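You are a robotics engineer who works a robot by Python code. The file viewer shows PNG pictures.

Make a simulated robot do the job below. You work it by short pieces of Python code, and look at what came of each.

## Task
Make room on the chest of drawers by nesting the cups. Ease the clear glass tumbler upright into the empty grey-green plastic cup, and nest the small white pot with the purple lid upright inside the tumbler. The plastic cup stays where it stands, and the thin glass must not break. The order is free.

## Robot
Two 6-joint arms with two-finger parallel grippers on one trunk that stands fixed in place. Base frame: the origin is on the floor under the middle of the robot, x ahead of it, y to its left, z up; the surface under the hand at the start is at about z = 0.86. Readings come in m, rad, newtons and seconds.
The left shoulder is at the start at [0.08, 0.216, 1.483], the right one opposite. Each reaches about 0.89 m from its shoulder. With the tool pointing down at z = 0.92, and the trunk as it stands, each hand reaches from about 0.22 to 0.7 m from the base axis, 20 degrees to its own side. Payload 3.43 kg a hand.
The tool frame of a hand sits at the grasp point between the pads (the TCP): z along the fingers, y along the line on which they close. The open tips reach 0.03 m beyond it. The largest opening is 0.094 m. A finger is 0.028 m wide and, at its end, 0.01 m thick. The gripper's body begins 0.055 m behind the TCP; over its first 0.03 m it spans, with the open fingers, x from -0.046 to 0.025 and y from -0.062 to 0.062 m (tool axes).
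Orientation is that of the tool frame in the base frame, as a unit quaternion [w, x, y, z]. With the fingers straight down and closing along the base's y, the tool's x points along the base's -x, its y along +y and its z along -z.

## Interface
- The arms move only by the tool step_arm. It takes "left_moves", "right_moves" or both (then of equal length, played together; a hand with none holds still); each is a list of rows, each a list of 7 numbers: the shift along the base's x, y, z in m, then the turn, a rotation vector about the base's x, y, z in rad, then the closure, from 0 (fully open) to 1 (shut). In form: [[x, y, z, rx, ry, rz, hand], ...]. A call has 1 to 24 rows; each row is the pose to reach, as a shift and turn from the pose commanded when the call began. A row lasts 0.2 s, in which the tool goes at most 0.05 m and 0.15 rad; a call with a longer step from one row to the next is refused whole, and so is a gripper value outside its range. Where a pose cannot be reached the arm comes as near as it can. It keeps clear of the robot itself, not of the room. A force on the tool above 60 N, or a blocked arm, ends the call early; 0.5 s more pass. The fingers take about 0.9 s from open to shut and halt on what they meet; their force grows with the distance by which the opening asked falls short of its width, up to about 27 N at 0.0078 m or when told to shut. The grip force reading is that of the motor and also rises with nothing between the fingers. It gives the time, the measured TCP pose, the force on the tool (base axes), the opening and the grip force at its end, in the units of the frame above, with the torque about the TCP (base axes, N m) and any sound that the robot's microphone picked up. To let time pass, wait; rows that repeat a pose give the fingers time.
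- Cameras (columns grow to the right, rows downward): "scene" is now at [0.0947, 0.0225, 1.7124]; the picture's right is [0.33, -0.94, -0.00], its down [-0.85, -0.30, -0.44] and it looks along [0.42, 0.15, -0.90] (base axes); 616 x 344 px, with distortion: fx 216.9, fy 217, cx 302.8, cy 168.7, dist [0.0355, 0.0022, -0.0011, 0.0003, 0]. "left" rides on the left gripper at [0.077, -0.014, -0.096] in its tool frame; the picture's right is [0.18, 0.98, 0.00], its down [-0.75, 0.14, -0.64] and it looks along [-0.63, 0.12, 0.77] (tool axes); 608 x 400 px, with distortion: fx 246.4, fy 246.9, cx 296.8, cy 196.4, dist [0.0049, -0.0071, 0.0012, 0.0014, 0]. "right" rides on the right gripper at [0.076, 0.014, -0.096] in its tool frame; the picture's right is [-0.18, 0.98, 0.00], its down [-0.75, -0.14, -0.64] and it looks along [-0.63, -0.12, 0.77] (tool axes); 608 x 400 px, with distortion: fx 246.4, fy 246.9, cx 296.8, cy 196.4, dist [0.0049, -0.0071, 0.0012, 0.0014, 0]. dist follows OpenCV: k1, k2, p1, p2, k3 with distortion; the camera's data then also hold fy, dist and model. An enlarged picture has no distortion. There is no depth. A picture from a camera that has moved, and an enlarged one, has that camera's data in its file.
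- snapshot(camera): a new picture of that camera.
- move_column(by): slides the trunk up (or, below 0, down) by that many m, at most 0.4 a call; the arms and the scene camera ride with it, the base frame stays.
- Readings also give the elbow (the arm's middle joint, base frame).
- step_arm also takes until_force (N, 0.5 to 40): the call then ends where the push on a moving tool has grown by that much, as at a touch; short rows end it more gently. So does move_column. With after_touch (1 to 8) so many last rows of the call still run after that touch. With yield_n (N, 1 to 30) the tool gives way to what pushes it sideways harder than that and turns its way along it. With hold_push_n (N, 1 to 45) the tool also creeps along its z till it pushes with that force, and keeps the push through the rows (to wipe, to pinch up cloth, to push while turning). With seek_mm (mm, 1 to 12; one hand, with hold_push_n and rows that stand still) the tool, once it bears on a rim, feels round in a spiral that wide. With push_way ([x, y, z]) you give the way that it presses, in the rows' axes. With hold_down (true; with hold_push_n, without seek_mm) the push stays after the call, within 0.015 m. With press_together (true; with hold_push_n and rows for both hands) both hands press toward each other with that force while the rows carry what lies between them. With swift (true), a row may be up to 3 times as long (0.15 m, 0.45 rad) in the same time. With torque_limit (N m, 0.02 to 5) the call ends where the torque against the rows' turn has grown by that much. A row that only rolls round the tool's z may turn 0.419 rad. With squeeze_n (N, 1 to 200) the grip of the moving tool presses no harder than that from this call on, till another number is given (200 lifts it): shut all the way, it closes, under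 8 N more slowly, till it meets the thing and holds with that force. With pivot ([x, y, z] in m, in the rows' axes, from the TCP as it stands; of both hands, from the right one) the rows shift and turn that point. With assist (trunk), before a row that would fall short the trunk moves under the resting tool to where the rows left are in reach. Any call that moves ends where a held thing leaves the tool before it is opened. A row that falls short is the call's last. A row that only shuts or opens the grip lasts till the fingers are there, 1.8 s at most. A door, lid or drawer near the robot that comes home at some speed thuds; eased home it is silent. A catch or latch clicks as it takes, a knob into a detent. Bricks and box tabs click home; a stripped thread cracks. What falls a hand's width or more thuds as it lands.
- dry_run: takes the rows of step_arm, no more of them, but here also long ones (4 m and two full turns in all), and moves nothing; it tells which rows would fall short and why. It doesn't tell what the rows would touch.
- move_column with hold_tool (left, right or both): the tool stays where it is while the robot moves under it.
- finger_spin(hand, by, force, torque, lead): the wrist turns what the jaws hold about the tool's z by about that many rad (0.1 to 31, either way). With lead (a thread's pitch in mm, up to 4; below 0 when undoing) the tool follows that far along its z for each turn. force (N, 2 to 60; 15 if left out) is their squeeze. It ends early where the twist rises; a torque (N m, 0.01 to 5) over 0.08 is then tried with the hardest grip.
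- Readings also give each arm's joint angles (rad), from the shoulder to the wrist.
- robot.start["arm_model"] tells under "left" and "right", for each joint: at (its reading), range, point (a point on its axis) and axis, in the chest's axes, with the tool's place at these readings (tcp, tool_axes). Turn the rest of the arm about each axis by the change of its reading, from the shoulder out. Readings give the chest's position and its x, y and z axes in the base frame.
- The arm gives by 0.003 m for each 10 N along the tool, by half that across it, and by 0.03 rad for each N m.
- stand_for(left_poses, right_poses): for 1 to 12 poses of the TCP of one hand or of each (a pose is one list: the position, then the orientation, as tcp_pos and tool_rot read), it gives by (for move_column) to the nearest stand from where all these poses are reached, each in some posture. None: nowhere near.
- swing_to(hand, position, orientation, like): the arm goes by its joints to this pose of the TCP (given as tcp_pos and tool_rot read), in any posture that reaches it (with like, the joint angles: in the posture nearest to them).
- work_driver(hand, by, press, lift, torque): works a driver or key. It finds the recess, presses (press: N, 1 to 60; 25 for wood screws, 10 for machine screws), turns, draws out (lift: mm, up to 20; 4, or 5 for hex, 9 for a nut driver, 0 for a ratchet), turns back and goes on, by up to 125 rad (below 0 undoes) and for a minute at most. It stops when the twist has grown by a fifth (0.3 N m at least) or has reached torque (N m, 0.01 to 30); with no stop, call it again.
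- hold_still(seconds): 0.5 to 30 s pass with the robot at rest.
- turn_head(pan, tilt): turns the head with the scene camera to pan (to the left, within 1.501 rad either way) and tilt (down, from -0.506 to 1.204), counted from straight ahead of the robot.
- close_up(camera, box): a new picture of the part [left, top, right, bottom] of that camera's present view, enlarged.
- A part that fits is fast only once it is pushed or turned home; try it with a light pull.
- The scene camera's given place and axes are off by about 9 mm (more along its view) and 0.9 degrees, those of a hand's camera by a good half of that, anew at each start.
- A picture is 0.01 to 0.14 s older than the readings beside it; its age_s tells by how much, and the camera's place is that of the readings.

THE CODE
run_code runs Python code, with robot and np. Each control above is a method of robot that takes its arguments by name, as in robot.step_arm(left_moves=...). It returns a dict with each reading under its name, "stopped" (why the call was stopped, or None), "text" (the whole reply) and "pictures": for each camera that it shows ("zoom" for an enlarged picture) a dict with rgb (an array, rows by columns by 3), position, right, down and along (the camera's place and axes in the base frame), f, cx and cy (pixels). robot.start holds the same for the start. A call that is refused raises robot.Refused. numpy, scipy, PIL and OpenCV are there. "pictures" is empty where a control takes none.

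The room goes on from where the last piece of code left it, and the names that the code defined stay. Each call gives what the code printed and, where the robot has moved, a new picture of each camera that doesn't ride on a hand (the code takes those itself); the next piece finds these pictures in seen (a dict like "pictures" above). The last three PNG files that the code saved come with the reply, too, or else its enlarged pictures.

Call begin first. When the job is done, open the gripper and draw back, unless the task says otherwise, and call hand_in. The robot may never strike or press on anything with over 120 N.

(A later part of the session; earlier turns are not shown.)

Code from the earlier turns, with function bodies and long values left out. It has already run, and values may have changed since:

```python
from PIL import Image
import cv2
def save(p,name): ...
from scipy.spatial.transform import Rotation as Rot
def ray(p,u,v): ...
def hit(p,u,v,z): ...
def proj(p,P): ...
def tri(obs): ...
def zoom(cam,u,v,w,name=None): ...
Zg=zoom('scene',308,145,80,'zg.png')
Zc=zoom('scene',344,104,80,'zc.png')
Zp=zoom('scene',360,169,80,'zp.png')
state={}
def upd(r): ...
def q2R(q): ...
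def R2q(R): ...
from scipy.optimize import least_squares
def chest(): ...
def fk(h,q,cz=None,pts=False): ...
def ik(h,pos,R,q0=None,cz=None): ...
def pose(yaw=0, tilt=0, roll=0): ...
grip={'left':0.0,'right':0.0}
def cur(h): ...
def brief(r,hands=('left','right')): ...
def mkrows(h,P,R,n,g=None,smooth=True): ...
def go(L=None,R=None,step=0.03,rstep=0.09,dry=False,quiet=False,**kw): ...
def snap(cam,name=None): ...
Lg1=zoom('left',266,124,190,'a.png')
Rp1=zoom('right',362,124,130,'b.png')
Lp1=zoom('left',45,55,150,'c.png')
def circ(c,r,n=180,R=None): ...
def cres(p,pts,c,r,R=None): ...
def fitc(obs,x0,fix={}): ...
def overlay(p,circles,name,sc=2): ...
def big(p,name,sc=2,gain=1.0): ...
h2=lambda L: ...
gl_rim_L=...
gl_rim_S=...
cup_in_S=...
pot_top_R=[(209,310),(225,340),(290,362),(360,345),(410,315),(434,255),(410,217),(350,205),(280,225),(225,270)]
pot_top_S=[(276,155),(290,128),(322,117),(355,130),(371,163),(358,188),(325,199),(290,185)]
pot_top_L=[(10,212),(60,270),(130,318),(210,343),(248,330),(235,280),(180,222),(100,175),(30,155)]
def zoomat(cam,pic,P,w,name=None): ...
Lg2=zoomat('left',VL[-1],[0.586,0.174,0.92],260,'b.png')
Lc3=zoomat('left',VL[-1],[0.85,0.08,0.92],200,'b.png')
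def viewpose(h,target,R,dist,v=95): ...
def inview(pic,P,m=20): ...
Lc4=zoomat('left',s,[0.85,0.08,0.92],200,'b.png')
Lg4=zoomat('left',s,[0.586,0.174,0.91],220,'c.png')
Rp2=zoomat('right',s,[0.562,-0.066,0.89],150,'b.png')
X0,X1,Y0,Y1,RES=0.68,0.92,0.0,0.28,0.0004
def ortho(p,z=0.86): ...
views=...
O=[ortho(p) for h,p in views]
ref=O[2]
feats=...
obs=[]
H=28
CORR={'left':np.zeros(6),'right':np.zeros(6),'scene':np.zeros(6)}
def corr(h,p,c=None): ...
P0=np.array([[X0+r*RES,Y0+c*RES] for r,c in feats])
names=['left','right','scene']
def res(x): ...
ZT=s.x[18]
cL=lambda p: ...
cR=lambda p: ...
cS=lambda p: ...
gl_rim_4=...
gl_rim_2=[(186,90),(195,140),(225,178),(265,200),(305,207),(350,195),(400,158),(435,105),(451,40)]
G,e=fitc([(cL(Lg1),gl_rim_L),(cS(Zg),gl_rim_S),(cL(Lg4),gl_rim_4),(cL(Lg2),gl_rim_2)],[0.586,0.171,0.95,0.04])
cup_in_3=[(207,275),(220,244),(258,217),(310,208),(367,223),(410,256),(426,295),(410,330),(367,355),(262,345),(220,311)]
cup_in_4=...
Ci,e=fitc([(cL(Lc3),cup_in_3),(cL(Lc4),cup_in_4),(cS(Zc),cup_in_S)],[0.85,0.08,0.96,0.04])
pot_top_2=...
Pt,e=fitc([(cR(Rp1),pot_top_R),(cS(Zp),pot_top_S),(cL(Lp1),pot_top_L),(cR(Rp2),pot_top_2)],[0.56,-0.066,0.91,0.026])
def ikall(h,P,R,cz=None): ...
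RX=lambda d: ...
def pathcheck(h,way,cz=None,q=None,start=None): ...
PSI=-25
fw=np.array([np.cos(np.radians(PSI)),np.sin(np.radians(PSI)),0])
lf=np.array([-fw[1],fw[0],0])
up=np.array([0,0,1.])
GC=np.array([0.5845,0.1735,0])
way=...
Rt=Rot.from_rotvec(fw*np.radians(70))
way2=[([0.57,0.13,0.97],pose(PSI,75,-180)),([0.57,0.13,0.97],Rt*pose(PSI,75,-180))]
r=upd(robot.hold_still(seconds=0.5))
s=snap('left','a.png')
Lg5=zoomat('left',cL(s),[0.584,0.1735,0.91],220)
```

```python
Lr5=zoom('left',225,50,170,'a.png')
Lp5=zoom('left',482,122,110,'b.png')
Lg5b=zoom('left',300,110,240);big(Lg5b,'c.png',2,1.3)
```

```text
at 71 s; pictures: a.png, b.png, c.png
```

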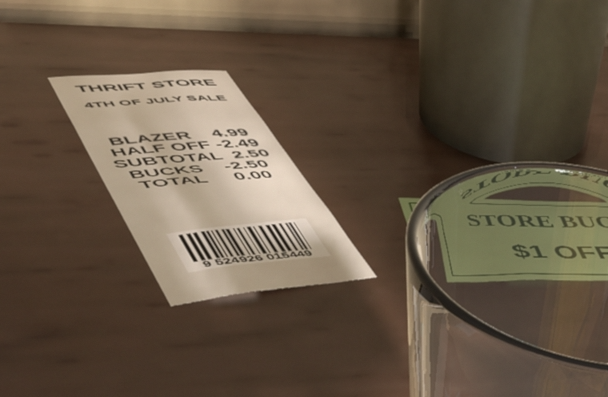

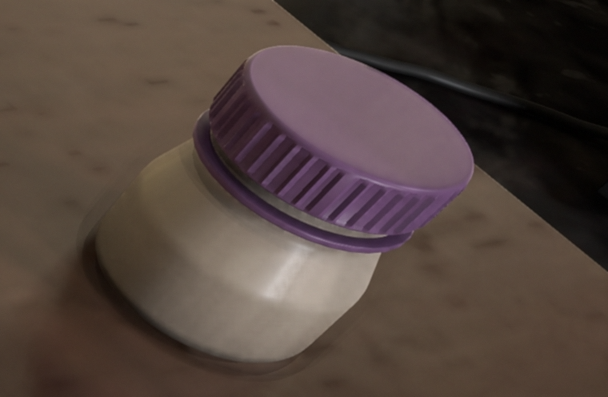

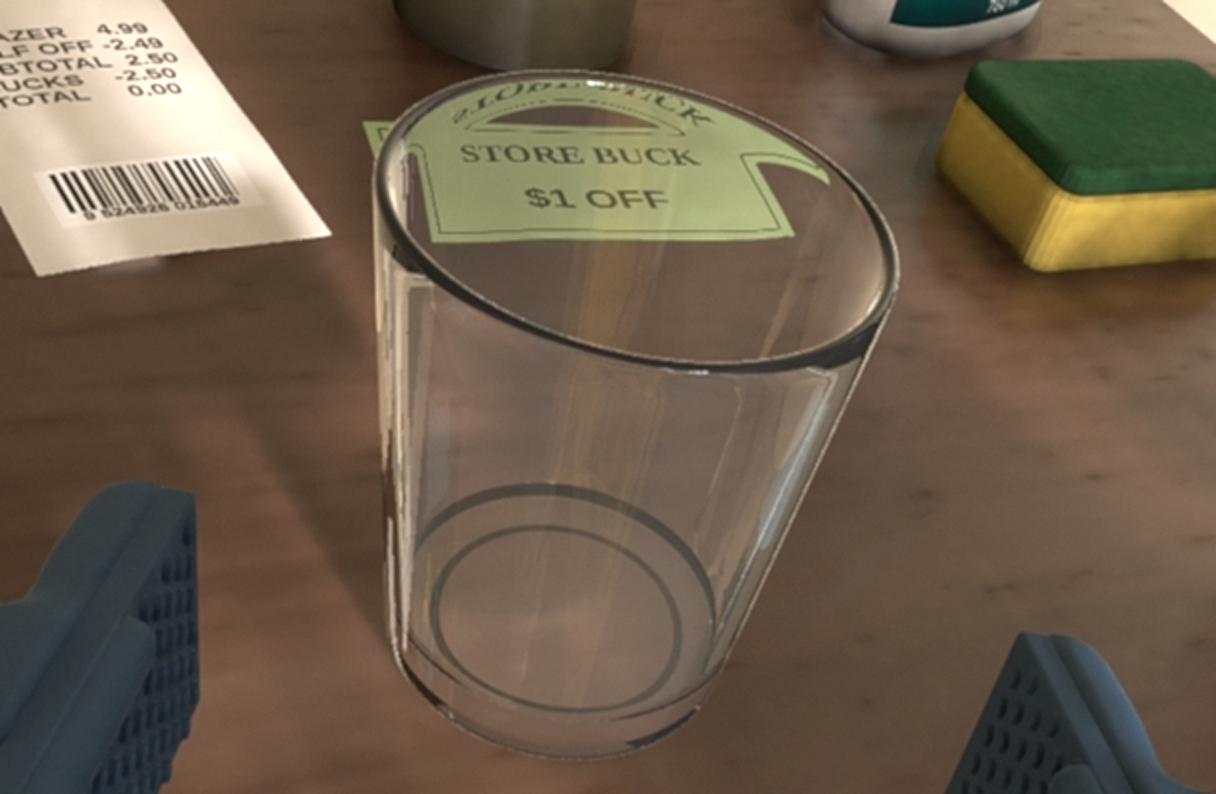

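```python
gl_rim_5=h2([(372,190),(390,130),(450,85),(540,69),(640,80),(740,111),(830,162),(885,220),(900,275),(875,335),(820,366),(740,373),(640,363),(540,337),(450,295),(392,243)])
pot_top_5=[(246,68),(262,50),(295,45),(350,58),(410,88),(455,128),(473,165),(462,184),(430,189),(370,176),(310,146),(265,105)]
def match(vi):
    o=O[vi];out=[]
    for fi,(r,c) in enumerate(feats):
        T=ref[r-H:r+H+1,c-H:c+H+1];S=44
        W=cv2.copyMakeBorder(o,100,100,100,100,cv2.BORDER_CONSTANT)[r+100-H-S:r+100+H+S+1,c+100-H-S:c+100+H+S+1]
        M=cv2.matchTemplate(cv2.GaussianBlur(W,(0,0),1.2),cv2.GaussianBlur(T,(0,0),1.2),cv2.TM_CCOEFF_NORMED)
        _,mx,_,(j,i)=cv2.minMaxLoc(M)
        if mx<0.85 or i in(0,2*S) or j in (0,2*S):continue
        if (W[i:i+2*H+1,j:j+2*H+1]==0).sum()>5:continue
        di=0.5*(M[i-1,j]-M[i+1,j])/(M[i-1,j]-2*M[i,j]+M[i+1,j]);dj=0.5*(M[i,j-1]-M[i,j+1])/(M[i,j-1]-2*M[i,j]+M[i,j+1])
        out.append((vi,fi,proj(views[vi][1],[X0+(r+i+di-S)*RES,Y0+(c+j+dj-S)*RES,0.86])[0]))
    return out
views.append(('left',Lr5));O.append(ortho(Lr5));m=[o for o in match(len(O)-1) if o[1]>=8];print([o[1] for o in m]);obs+=m
CO={'G':[('left',Lg1,gl_rim_L),('scene',Zg,gl_rim_S),('left',Lg4,gl_rim_4),('left',Lg2,gl_rim_2),('left',Lg5b,gl_rim_5)],
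    'Ci':[('left',Lc3,cup_in_3),('left',Lc4,cup_in_4),('scene',Zc,cup_in_S)],
    'Pt':[('right',Rp1,pot_top_R),('scene',Zp,pot_top_S),('left',Lp1,pot_top_L),('right',Rp2,pot_top_2),('left',Lp5,pot_top_5)]}
def cres2(p,pts,c):
    # signed image-plane distance in metres via ray/plane intersection
    pts=np.array(pts,float);f=p['f']
    w=np.outer((pts[:,0]-p['cx'])/f,p['right'])+np.outer((pts[:,1]-p['cy'])/f,p['down'])+p['along']
    w/=np.linalg.norm(w,axis=1)[:,None]
    X=p['position']+w*((c[2]-p['position'][2])/w[:,2])[:,None]
    d=X-c[:3];r=np.linalg.norm(d,axis=1);n=d/r[:,None];t=np.cross([0,0,1],n)
    m=np.cross(t,w);m/=np.linalg.norm(m,axis=1)[:,None]
    return (r-c[3])*np.abs((m*n).sum(1))
nf=len(feats);c0=np.r_[G,Ci,Pt]
def res(x):
    C={n:x[6*k:6*k+6] for k,n in enumerate(names)};z=x[18];cc=(c0+x[19:31]).reshape(3,4);D=x[31:].reshape(-1,3)
    P=np.c_[P0,np.full(nf,z)]+D
    out=[]
    for vi,(h,p) in enumerate(views):
        ob=[o for o in obs if o[0]==vi]
        if not ob:continue
        q=corr(h,p,C[h]);X=P[[o[1] for o in ob]]
        d=(X-q['position'])@q['along']
        out.append(((proj(q,X)-np.array([o[2] for o in ob]))*d[:,None]/p['f']/0.0006).ravel())
    for k,(n,L) in enumerate(CO.items()):
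        for h,p,pts in L: out.append(cres2(corr(h,p,C[h]),pts,cc[k])/0.0004)
    for n in names:
        s=(0.004,0.006) if n!='scene' else (0.006,0.009)
        out.append(C[n][:3]/s[0]);out.append(C[n][3:]/s[1])
    out.append(D[:,:2].ravel()/0.02);out.append(D[:8,2]/0.0004);out.append(D[8:,2]/0.002)
    return np.concatenate(out)
x0=np.zeros(31+3*nf);x0[18]=ZT;x0[:18]=np.concatenate([CORR[n] for n in names])
s=least_squares(res,x0,loss='soft_l1',x_scale=0.001)
print(s.x[:18].reshape(3,6),s.x[18],np.sqrt(np.mean(s.fun**2)),np.median(abs(s.fun)))
cc=(c0+s.x[19:31]).reshape(3,4);print(cc);print(s.x[31:].reshape(-1,3)[:,2])
for k,n in enumerate(names):CORR[n]=s.x[6*k:6*k+6]
for k,(n,L) in enumerate(CO.items()):
    print(n,[round(1000*np.sqrt(np.mean(cres2(corr(h,p),pts,cc[k])**2)),2) for h,p,pts in L])
G,Ci,Pt=cc;ZT=s.x[18]
overlay(cL(Lg5b),[G,[G[0],G[1],ZT,0.033],[G[0],G[1],ZT+0.01,0.035]],'b.png')
overlay(cL(Lp5),[Pt,[Pt[0],Pt[1],ZT+0.002,0.027],[Pt[0],Pt[1],ZT+0.02,0.028],[Pt[0],Pt[1],Pt[2]-0.010,0.0255]],'c.png')
```

```text
[8, 9, 11, 12, 13, 14, 15, 16, 17]
[[-0.0002  0.0015 -0.0049  0.0029 -0.0022  0.0005]
 [-0.0036  0.0011  0.0114  0.0089  0.0039  0.0092]
 [-0.0076 -0.0073 -0.0004 -0.0054  0.005  -0.003 ]] 0.8620792515413918 1.0863096222157709 0.4958452959285583
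[[ 0.5829  0.1738  0.9517  0.0403]
 [ 0.8554  0.0865  0.9571  0.0402]
 [ 0.5603 -0.07    0.912   0.025 ]]
[ 0.     -0.     -0.0001 -0.0002  0.0002  0.0003  0.0001 -0.     -0.0007 -0.0011  0.     -0.0002 -0.001  -0.0012 -0.0003 -0.0006 -0.0011 -0.0013]
G [np.float64(0.48), np.float64(0.27), np.float64(0.49), np.float64(0.97), np.float64(0.39)]
Ci [np.float64(0.34), np.float64(0.43), np.float64(0.2)]
Pt [np.float64(0.68), np.float64(0.57), np.float64(1.06), np.float64(0.34), np.float64(0.41)]
at 71 s; pictures: b.png, c.png
```

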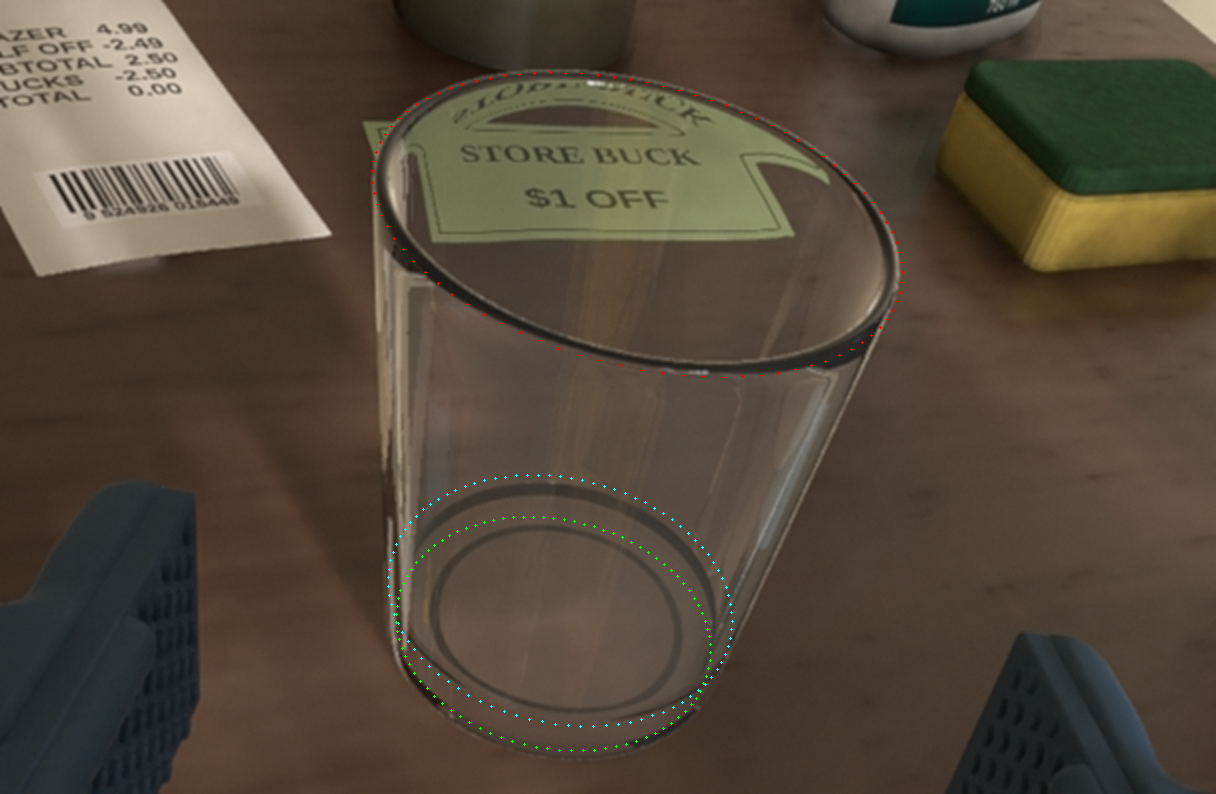

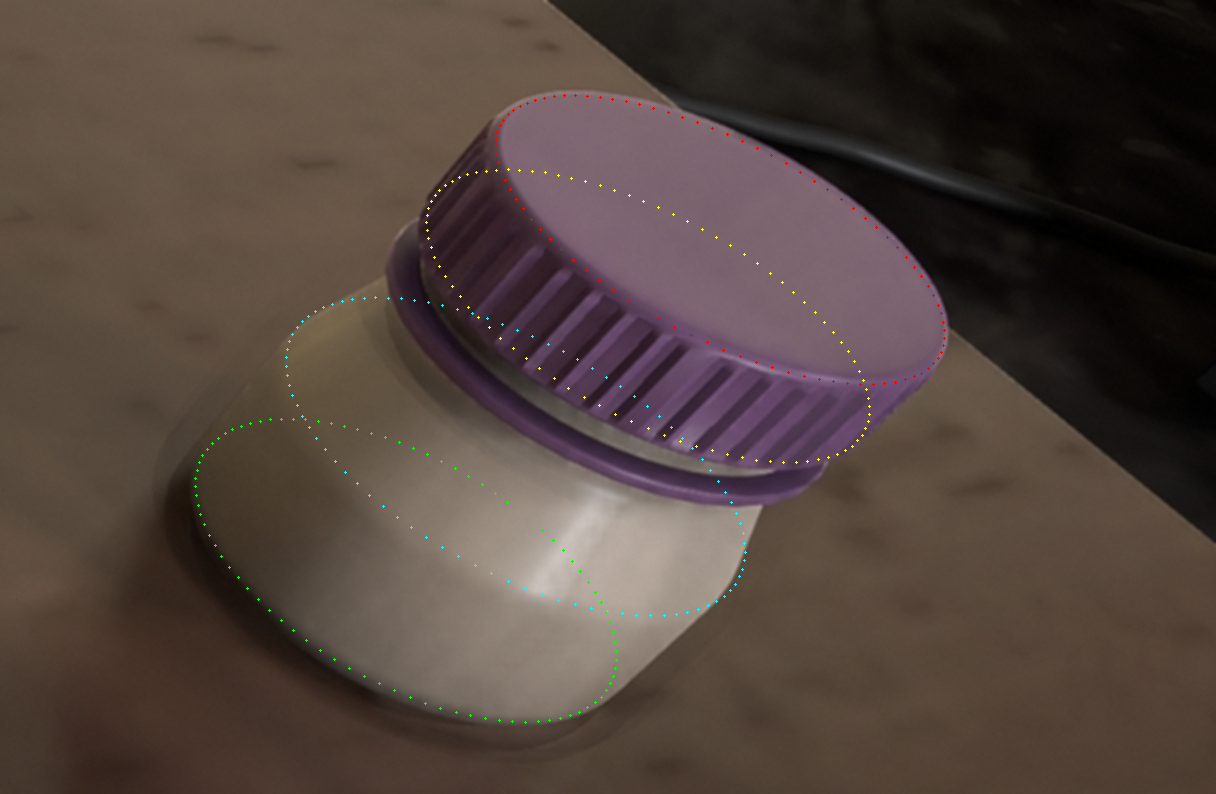

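```python
r=upd(robot.hold_still(seconds=1.5));F0R=np.array(r['right_contact_force']);F0L=np.array(r['left_contact_force']);print(F0R,F0L)
go(R=([Pt[0],Pt[1],0.96],pose(0,0,0)),step=0.015,quiet=True)
go(R=([Pt[0],Pt[1],0.9335],pose(0,0,0)),step=0.006,until_force=5)
Lp6=zoom('left',490,100,190,'b.png')
R6=snap('right','a.png')
```

```text
[ 0.1 -0.5  0.3] [ 0.6  0.6 -0.6]
t=75.4 stopped=None
 right p=[0.5625, -0.0695, 0.9316] q=[0.002, -0.001, 1.0, -0.001] F=[0.2, -0.8, 0.1] T=[0.01, 0.04, 0.0] w=0.0939 gf=0.0
 TEXT: right joints allow a turn about the tool's z of: [2.618, -3.316]
at 75 s; pictures: scene, b.png, a.png
```

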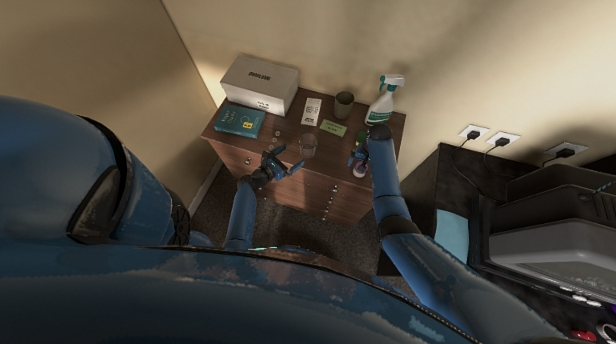

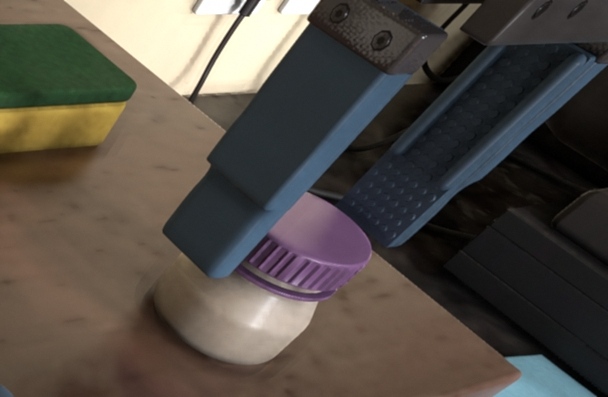

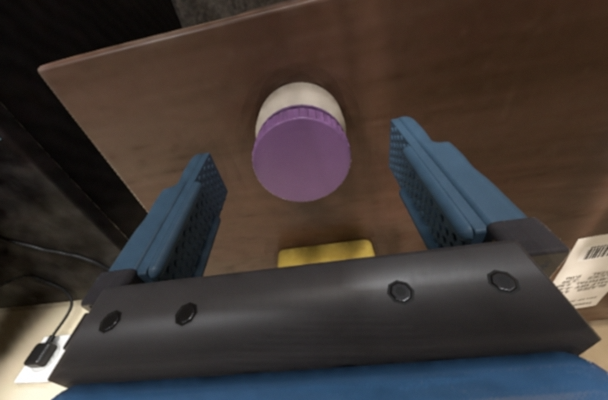

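```python
def totool(h,p,u,v,y):
    P,R=cur(h);o,w=ray(p,u,v);o=R.inv().apply(o-P);w=R.inv().apply(w)
    return o+w*(y-o[1])/w[1]
for u,v in [(391,121),(389,160)]:print(totool('right',cR(R6),u,v,0.047))
for u,v in [(209,153),(227,190)]:print(totool('right',cR(R6),u,v,-0.047))
for u,v in [(387,247),(445,190),(338,206),(393,152),(590,62)]:print('far inner',totool('right',cL(Lp6),u,v,-0.047))
for u,v in [(163,232),(212,279)]:print('near back tip',totool('right',cL(Lp6),u,v,0.057))
for u,v in [(208,160),(268,211),(310,25),(388,73)]:print('near back step',totool('right',cL(Lp6),u,v,0.063))
Rf=zoom('right',410,165,150,'a.png');Lf=zoom('left',200,175,170,'b.png')
```

```text
[0.0095 0.047  0.0357]
[-0.0144  0.047   0.0356]
[ 0.017  -0.047   0.0213]
[-0.0076 -0.047   0.0219]
far inner [ 0.0147 -0.047   0.0271]
far inner [ 0.0137 -0.047   0.002 ]
far inner [-0.0115 -0.047   0.0267]
far inner [-0.0108 -0.047   0.002 ]
far inner [ 0.0151 -0.047  -0.0457]
near back tip [-0.0111  0.057   0.0272]
near back tip [0.0153 0.057  0.0271]
near back step [-0.0112  0.063  -0.0022]
near back step [ 0.0167  0.063  -0.0023]
near back step [-0.0118  0.063  -0.0448]
near back step [ 0.016   0.063  -0.0456]
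at 75 s; pictures: a.png, b.png
```

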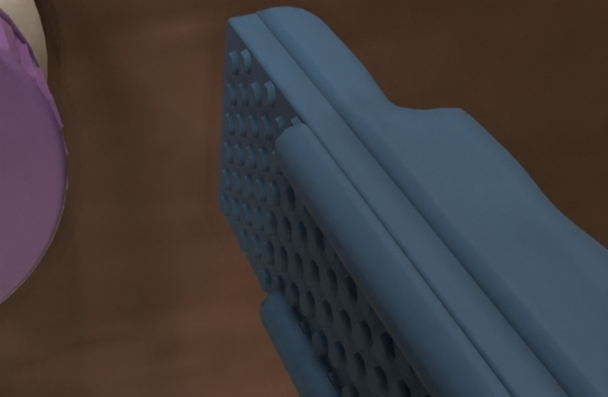

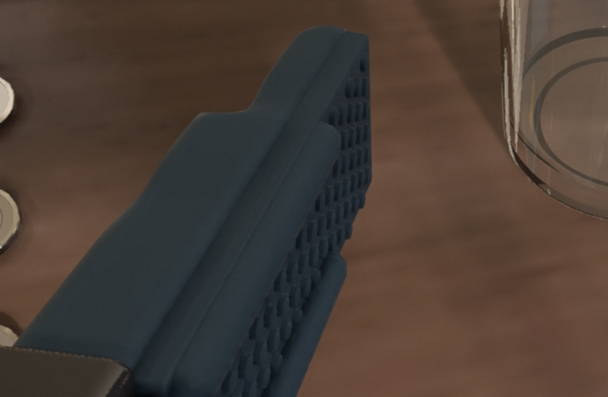

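```python
def setgrip(h,g,n=1,**kw):
    grip[h]=g
    r=upd(robot.step_arm(**{h+'_moves':[[0,0,0,0,0,0,g]]*n},**kw));brief(r,(h,));return r
def rel(h,d,n=4,rv=(0,0,0),hold=0,**kw):
    rows=[[*(np.array(d,float)*(i+1)/n).tolist(),*(np.array(rv,float)*(i+1)/n).tolist(),grip[h]] for i in range(n)]
    rows+= [rows[-1]]*hold
    r=upd(robot.step_arm(**{h+'_moves':rows},**kw));brief(r,(h,));return r
rel('right',[-0.0015,0,0],2)
r=upd(robot.hold_still(seconds=2));F0R=np.array(r['right_contact_force']);print(F0R)
setgrip('right',1.0,squeeze_n=15)
setgrip('right',1.0,n=3)
rel('right',[0,0,0.02],5)
r=upd(robot.hold_still(seconds=3));brief(r,('right',));print(np.array(r['right_contact_force'])-F0R)
Lp7=zoom('left',490,100,190,'b.png')
R7=snap('right','a.png')
```

```text
t=76.1 stopped=None
 right p=[0.5606, -0.0699, 0.933] q=[0.002, -0.001, 1.0, -0.001] F=[-0.1, -0.1, -0.5] T=[0.0, -0.02, -0.01] w=0.0939 gf=0.1
 TEXT: right joints allow a turn about the tool's z of: [2.618, -3.316]
[0.2 0.6 0.4]
t=80.8 stopped=None
 right p=[0.5611, -0.0701, 0.9331] q=[0.0, 0.003, 1.0, 0.003] F=[0.3, 0.2, -0.4] T=[-0.03, 0.02, 0.0] w=0.0504 gf=15.4
 TEXT: right joints allow a turn about the tool's z of: [2.618, -3.316]
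t=81.5 stopped=None
 right p=[0.5616, -0.0712, 0.932] q=[0.0, 0.003, 1.0, 0.003] F=[-0.2, -0.4, -0.2] T=[0.02, 0.01, -0.02] w=0.0504 gf=16.0
 TEXT: right joints allow a turn about the tool's z of: [2.618, -3.316]
t=82.8 stopped=None
 right p=[0.5617, -0.0714, 0.9511] q=[0.0, 0.003, 1.0, 0.003] F=[-0.6, -0.1, 0.3] T=[0.01, -0.02, 0.01] w=0.0504 gf=15.5
 TEXT: right joints allow a turn about the tool's z of: [2.618, -3.316]
t=85.8 stopped=None
 right p=[0.5616, -0.0715, 0.951] q=[0.0, 0.003, 1.0, 0.003] F=[-0.9, -0.4, -0.8] T=[0.01, -0.01, 0.0] w=0.0504 gf=15.8
[-1.1 -1.  -1.2]
at 86 s; pictures: scene, b.png, a.png
```

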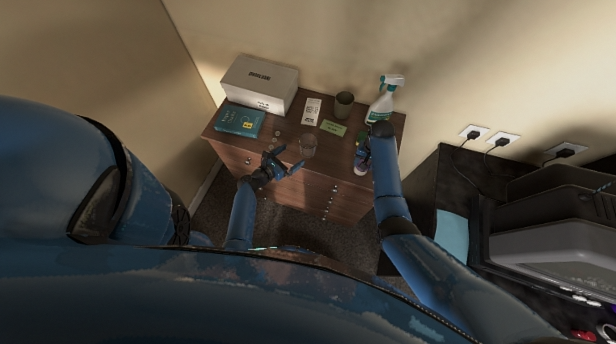

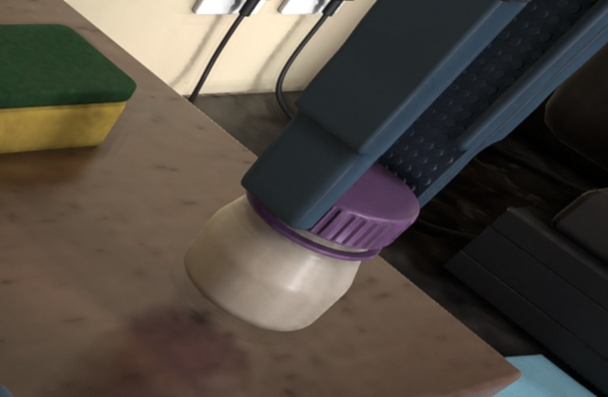

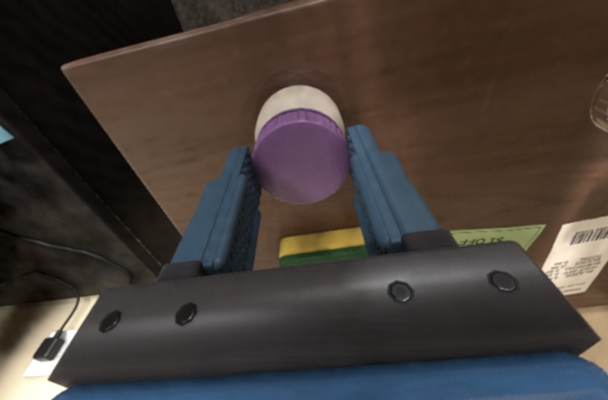

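```python
GC=np.array([G[0],G[1],0])
RG=pose(PSI,75,-180)
go(L=(GC-0.075*fw+up*0.932,RG),step=0.012,quiet=True)
go(L=(GC-0.075*fw+up*0.932,RG),step=0.012)
s=snap('left','a.png')
overlay(cL(s),[G,[G[0],G[1],ZT,0.033]],'a.png')
P,R=cur('left');print(R.inv().apply(np.array([G[0],G[1],0.912])-P))
for u,v in [(217,128),(218,172)]:print(totool('left',cL(s),u,v,-0.047))
for u,v in [(383,157),(366,191)]:print(totool('left',cL(s),u,v,0.047))
```

```text
t=87.7 stopped=None
 left p=[0.5139, 0.2061, 0.9312] q=[0.134, 0.774, -0.172, 0.594] F=[0.0, -0.4, 0.3] T=[0.04, -0.03, 0.03] w=0.0938 gf=0.0
 TEXT: left joints allow a turn about the tool's z of: [4.363, -1.571]
[ 0.0011 -0.0002  0.0786]
[ 0.0115 -0.047   0.0301]
[-0.0187 -0.047   0.0302]
[0.016  0.047  0.0205]
[-0.0098  0.047   0.0218]
at 88 s; pictures: scene, a.png
```

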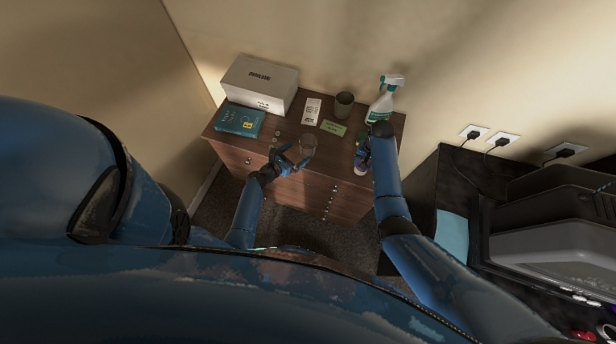

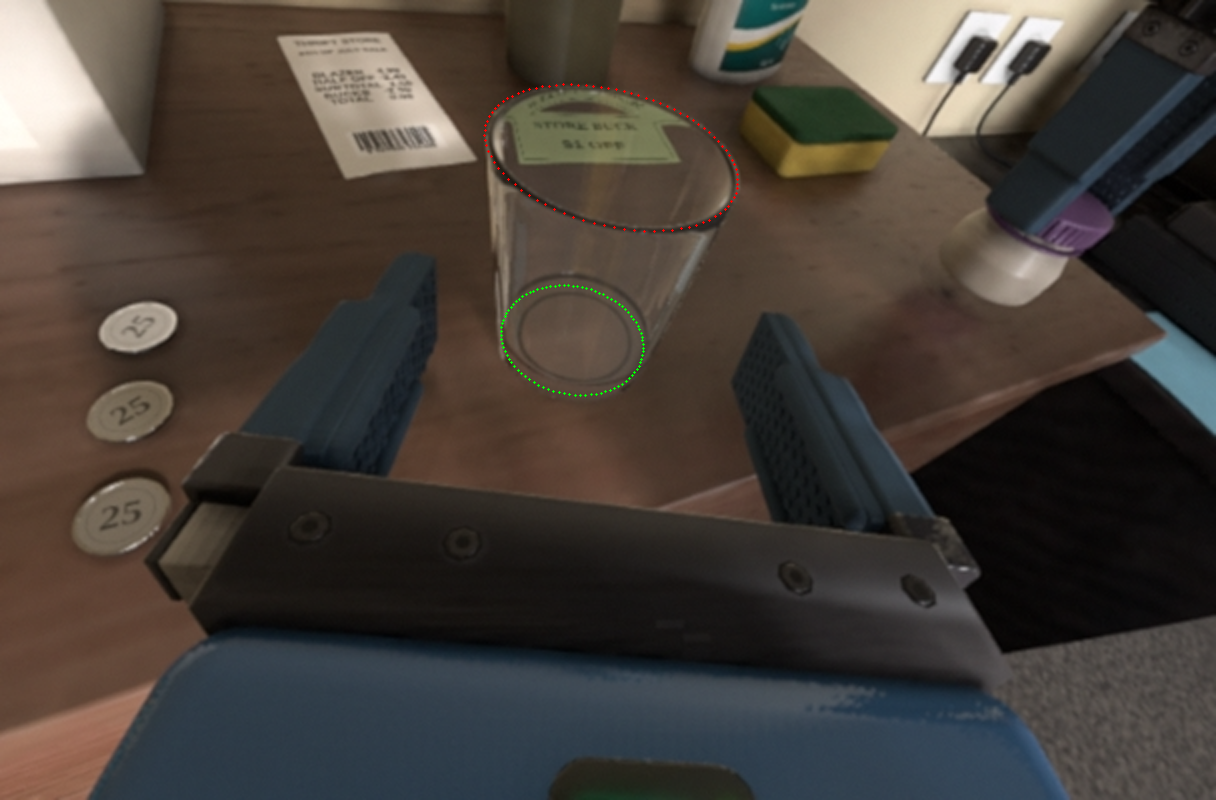

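```python
go(L=(GC-0.013*fw+up*0.915,RG),step=0.005,until_force=3)
s=snap('left');L8=s
overlay(cL(s),[G,[G[0],G[1],ZT,0.033]],'a.png')
P,R=cur('left');print(R.inv().apply(np.array([G[0],G[1],0.912])-P))
Z8=zoom('scene',300,152,90,'b.png')
```

```text
t=91.0 stopped=None
 left p=[0.5721, 0.1774, 0.9147] q=[0.134, 0.774, -0.172, 0.594] F=[0.4, -0.7, -0.3] T=[0.02, 0.01, -0.02] w=0.0938 gf=0.1
 TEXT: left joints allow a turn about the tool's z of: [4.189, -1.745]
[ 0.0003 -0.0014  0.0116]
at 91 s; pictures: scene, a.png, b.png
```

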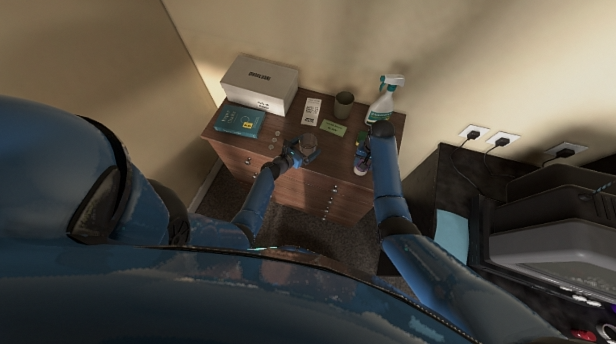

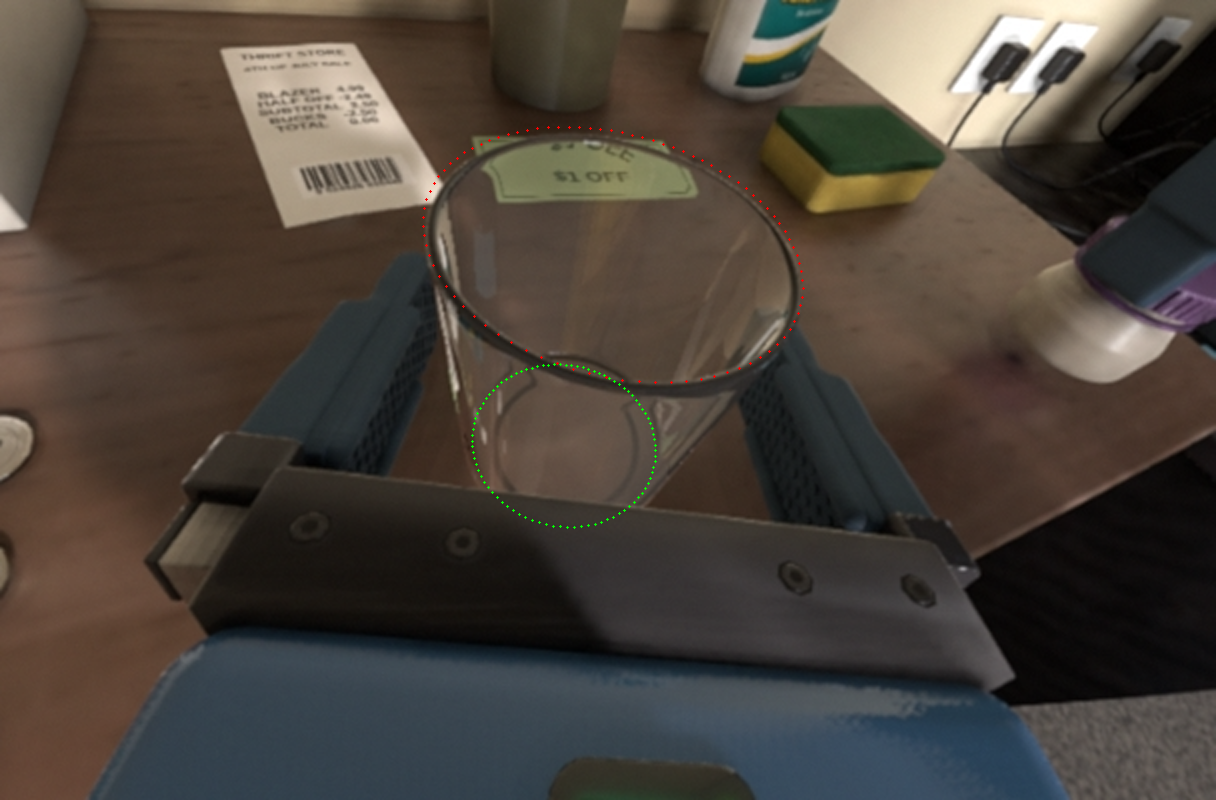

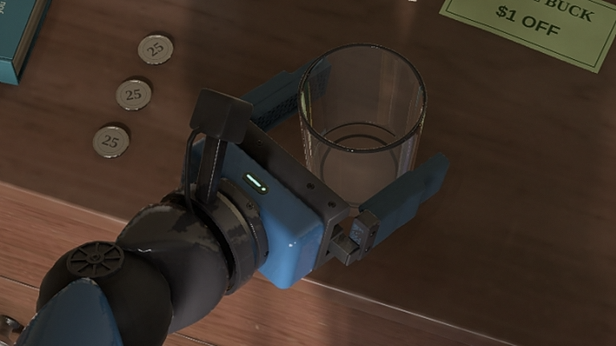

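```python
rel('left',-0.001*lf,2)
setgrip('left',1.0,squeeze_n=5)
setgrip('left',1.0,n=3)
A1=zoom('left',305,150,260)
rel('left',[0,0,0.008],4)
r=upd(robot.hold_still(seconds=3));brief(r)
A2=zoom('left',305,150,260)
Image.fromarray(np.hstack([A1['rgb'],A2['rgb']])).save('a.png')
```

```text
t=91.7 stopped=None
 left p=[0.572, 0.1768, 0.9136] q=[0.134, 0.774, -0.172, 0.594] F=[0.6, -0.6, 0.1] T=[0.01, -0.01, 0.01] w=0.0938 gf=0.1
 TEXT: left joints allow a turn about the tool's z of: [4.189, -1.745]
t=93.7 stopped=None
 left p=[0.5718, 0.1768, 0.9139] q=[0.133, 0.774, -0.17, 0.595] F=[1.6, 1.3, 1.8] T=[0.01, 0.0, 0.04] w=0.0782 gf=4.9
 TEXT: left joints allow a turn about the tool's z of: [4.189, -1.745]
t=94.4 stopped=None
 left p=[0.5717, 0.1767, 0.9139] q=[0.133, 0.775, -0.17, 0.594] F=[2.0, 1.0, 1.1] T=[0.01, 0.01, 0.0] w=0.0782 gf=6.0
 TEXT: left joints allow a turn about the tool's z of: [4.189, -1.745]
t=95.6 stopped=None
 left p=[0.5722, 0.1784, 0.9215] q=[0.133, 0.776, -0.171, 0.592] F=[-0.5, -0.3, -2.7] T=[-0.01, 0.05, 0.04] w=0.0782 gf=5.8
 TEXT: left joints allow a turn about the tool's z of: [4.363, -1.571]
t=98.6 stopped=None
 left p=[0.5718, 0.1782, 0.9213] q=[0.133, 0.776, -0.171, 0.592] F=[-0.8, 0.1, -2.6] T=[0.02, 0.02, 0.02] w=0.0782 gf=5.5
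 right p=[0.5619, -0.0714, 0.9508] q=[0.0, 0.003, 1.0, 0.003] F=[0.6, -0.4, 0.9] T=[-0.03, 0.04, 0.0] w=0.0504 gf=15.4
at 99 s; pictures: scene, a.png
```

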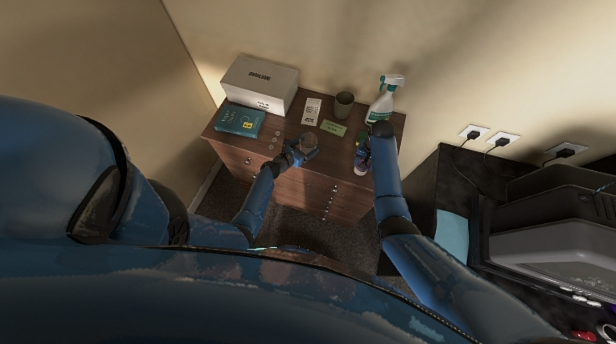

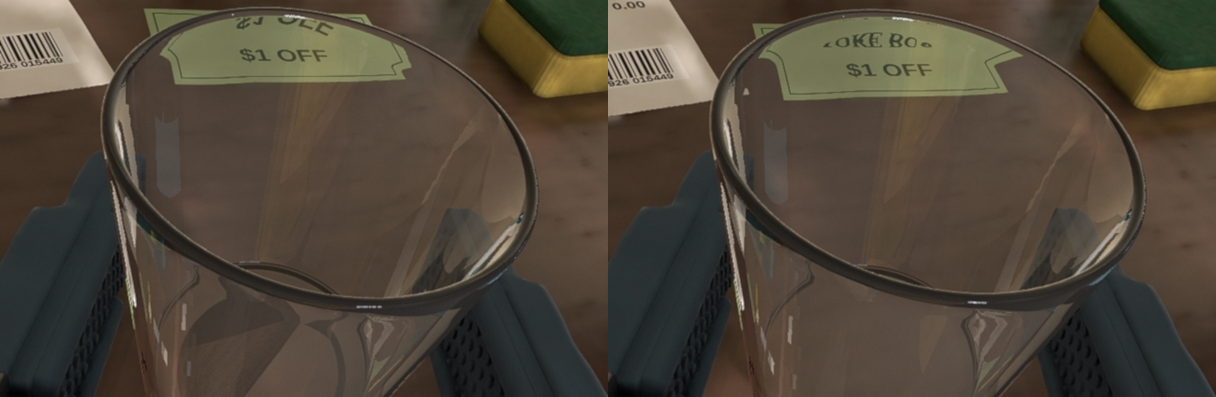

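```python
Pg=np.array([0.5718,0.1768,0.9139]);Rg=q2R([0.133,0.775,-0.17,0.594])
rim_t=Rg.inv().apply(np.array([G[0]-0.001,G[1]-0.0005,G[2]-0.0005])-Pg);print(rim_t);rim_t[1]=0
ax_t=Rg.inv().apply([0,0,1.]);print(ax_t)
def glass():
    P,R=cur('left');return P+R.apply(rim_t),R.apply(ax_t)
RT=Rot.from_euler('z',np.radians(-17))*Rot.from_rotvec(fw*np.radians(70))*RG
PT=np.array([0.585,0.165,0.965])
pathcheck('left',[([0.575,0.172,0.965],RG),(PT,RT)])
print(RT.apply(ax_t),RT.as_matrix())
go(L=([0.575,0.172,0.965],RG),step=0.008,squeeze_n=6.5)
go(L=(PT,RT),dry=True)
```

```text
[ 0.0388 -0.001   0.0006]
[ 0.9659  0.0042 -0.259 ]
[0.575 0.172 0.965] q [ 0.13 -0.06  0.    1.43  1.4  -0.55  1.6 ] maxstep 0.02 err 0.0000 elbow [0.09 0.22 1.12] wrist [0.4  0.26 1.02]
[0.585 0.165 0.965] q [ 0.14  0.01  0.    1.23  1.87 -0.66 -0.09] maxstep 0.15 err 0.0000 elbow [0.12 0.22 1.12] wrist [0.4  0.26 0.98]
[-0.6299 -0.6993  0.3381] [[-0.415  -0.2289  0.8806]
 [-0.8477 -0.2542 -0.4656]
 [ 0.3304 -0.9397 -0.0885]]
t=100.1 stopped=None
 left p=[0.5768, 0.1718, 0.9655] q=[0.13, 0.774, -0.172, 0.596] F=[0.3, 0.3, -2.4] T=[0.02, 0.05, -0.03] w=0.0782 gf=5.7
 TEXT: left joints allow a turn about the tool's z of: [4.538, -1.396]
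every row is in reach
at 100 s; pictures: scene
```

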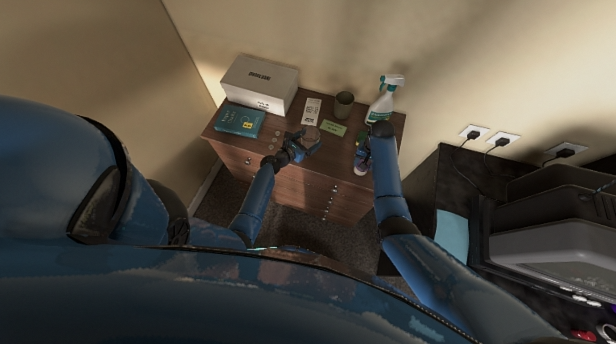

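```python
P,R=cur('left');Rh=Rot.from_rotvec((RT*R.inv()).as_rotvec()*0.5)*R
go(L=((P+PT)/2,Rh),rstep=0.05)
A3=zoom('left',305,150,260)
d=np.abs(A3['rgb'].astype(int)-A2['rgb']).mean()
Image.fromarray(np.hstack([A2['rgb'],A3['rgb']])).save('a.png')
```

```text
t=103.8 stopped=None
 left p=[0.5797, 0.1669, 0.9665] q=[-0.062, 0.659, -0.383, 0.644] F=[-0.1, -0.8, -2.4] T=[-0.01, 0.05, 0.04] w=0.0782 gf=5.9
 TEXT: left joints allow a turn about the tool's z of: [3.665, -2.269]
at 104 s; pictures: scene, a.png
```

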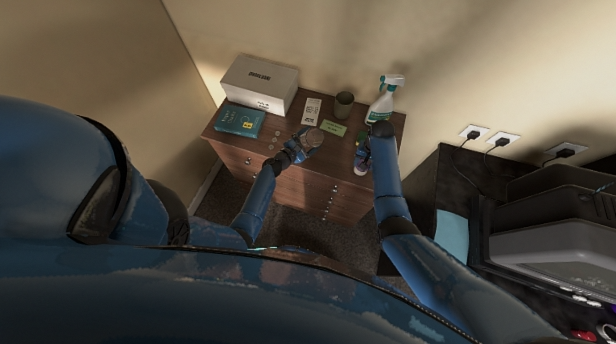

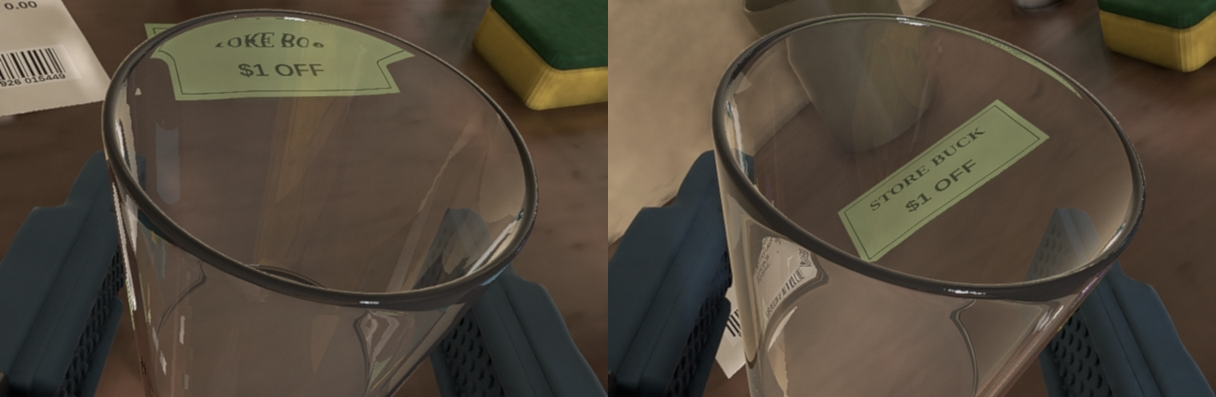

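```python
upd(robot.hold_still(seconds=2))
A3b=zoom('left',305,150,260)
go(L=(PT,RT),rstep=0.05)
A4=zoom('left',305,150,260)
upd(robot.hold_still(seconds=3))
A5=zoom('left',305,150,260)
Image.fromarray(np.vstack([np.hstack([A3['rgb'],A3b['rgb']]),np.hstack([A4['rgb'],A5['rgb']])])).save('a.png')
Z9=zoom('scene',320,152,110,'b.png')
```

```text
t=108.7 stopped=None
 left p=[0.5849, 0.1662, 0.9653] q=[-0.244, 0.481, -0.561, 0.629] F=[0.3, 0.7, -2.4] T=[-0.03, 0.07, -0.01] w=0.0782 gf=5.3
 TEXT: left joints allow a turn about the tool's z of: [2.793, -2.967]
at 112 s; pictures: scene, a.png, b.png
```

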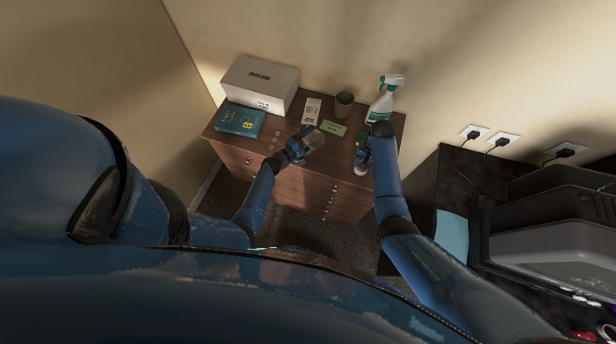

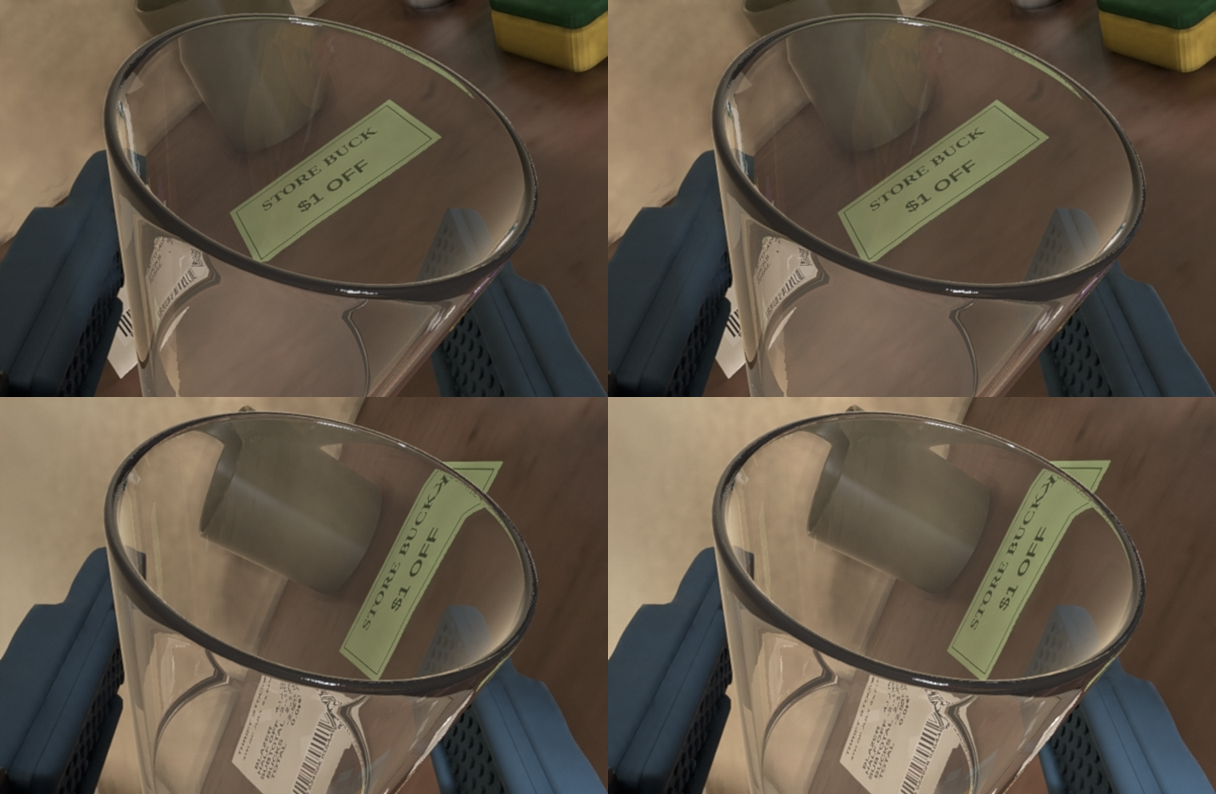

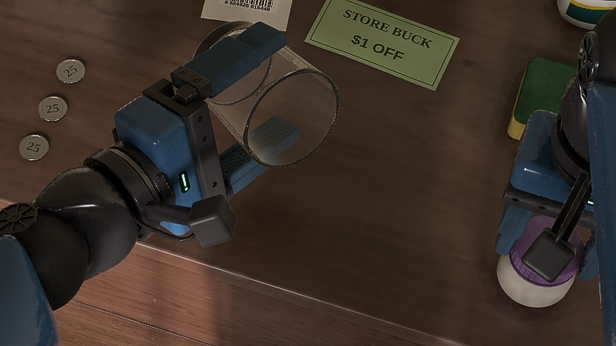

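```python
def axR(a):
    a=np.array(a,float)/np.linalg.norm(a);v=np.cross([0,0,1],a);s=np.linalg.norm(v)
    return Rot.identity() if s<1e-9 else Rot.from_rotvec(v/s*np.arctan2(s,a[2]))
def gcircles(c,a): 
    R=axR(a);return [[*c,0.0403,R],[*(c-a*0.090),0.034,R],[*(c-a*0.080),0.0325,R]]
c,a=glass()
overlay(cL(A5),gcircles(c,a),'a.png');overlay(cS(Z9),gcircles(c,a),'b.png')
```

```text
at 112 s; pictures: a.png, b.png
```

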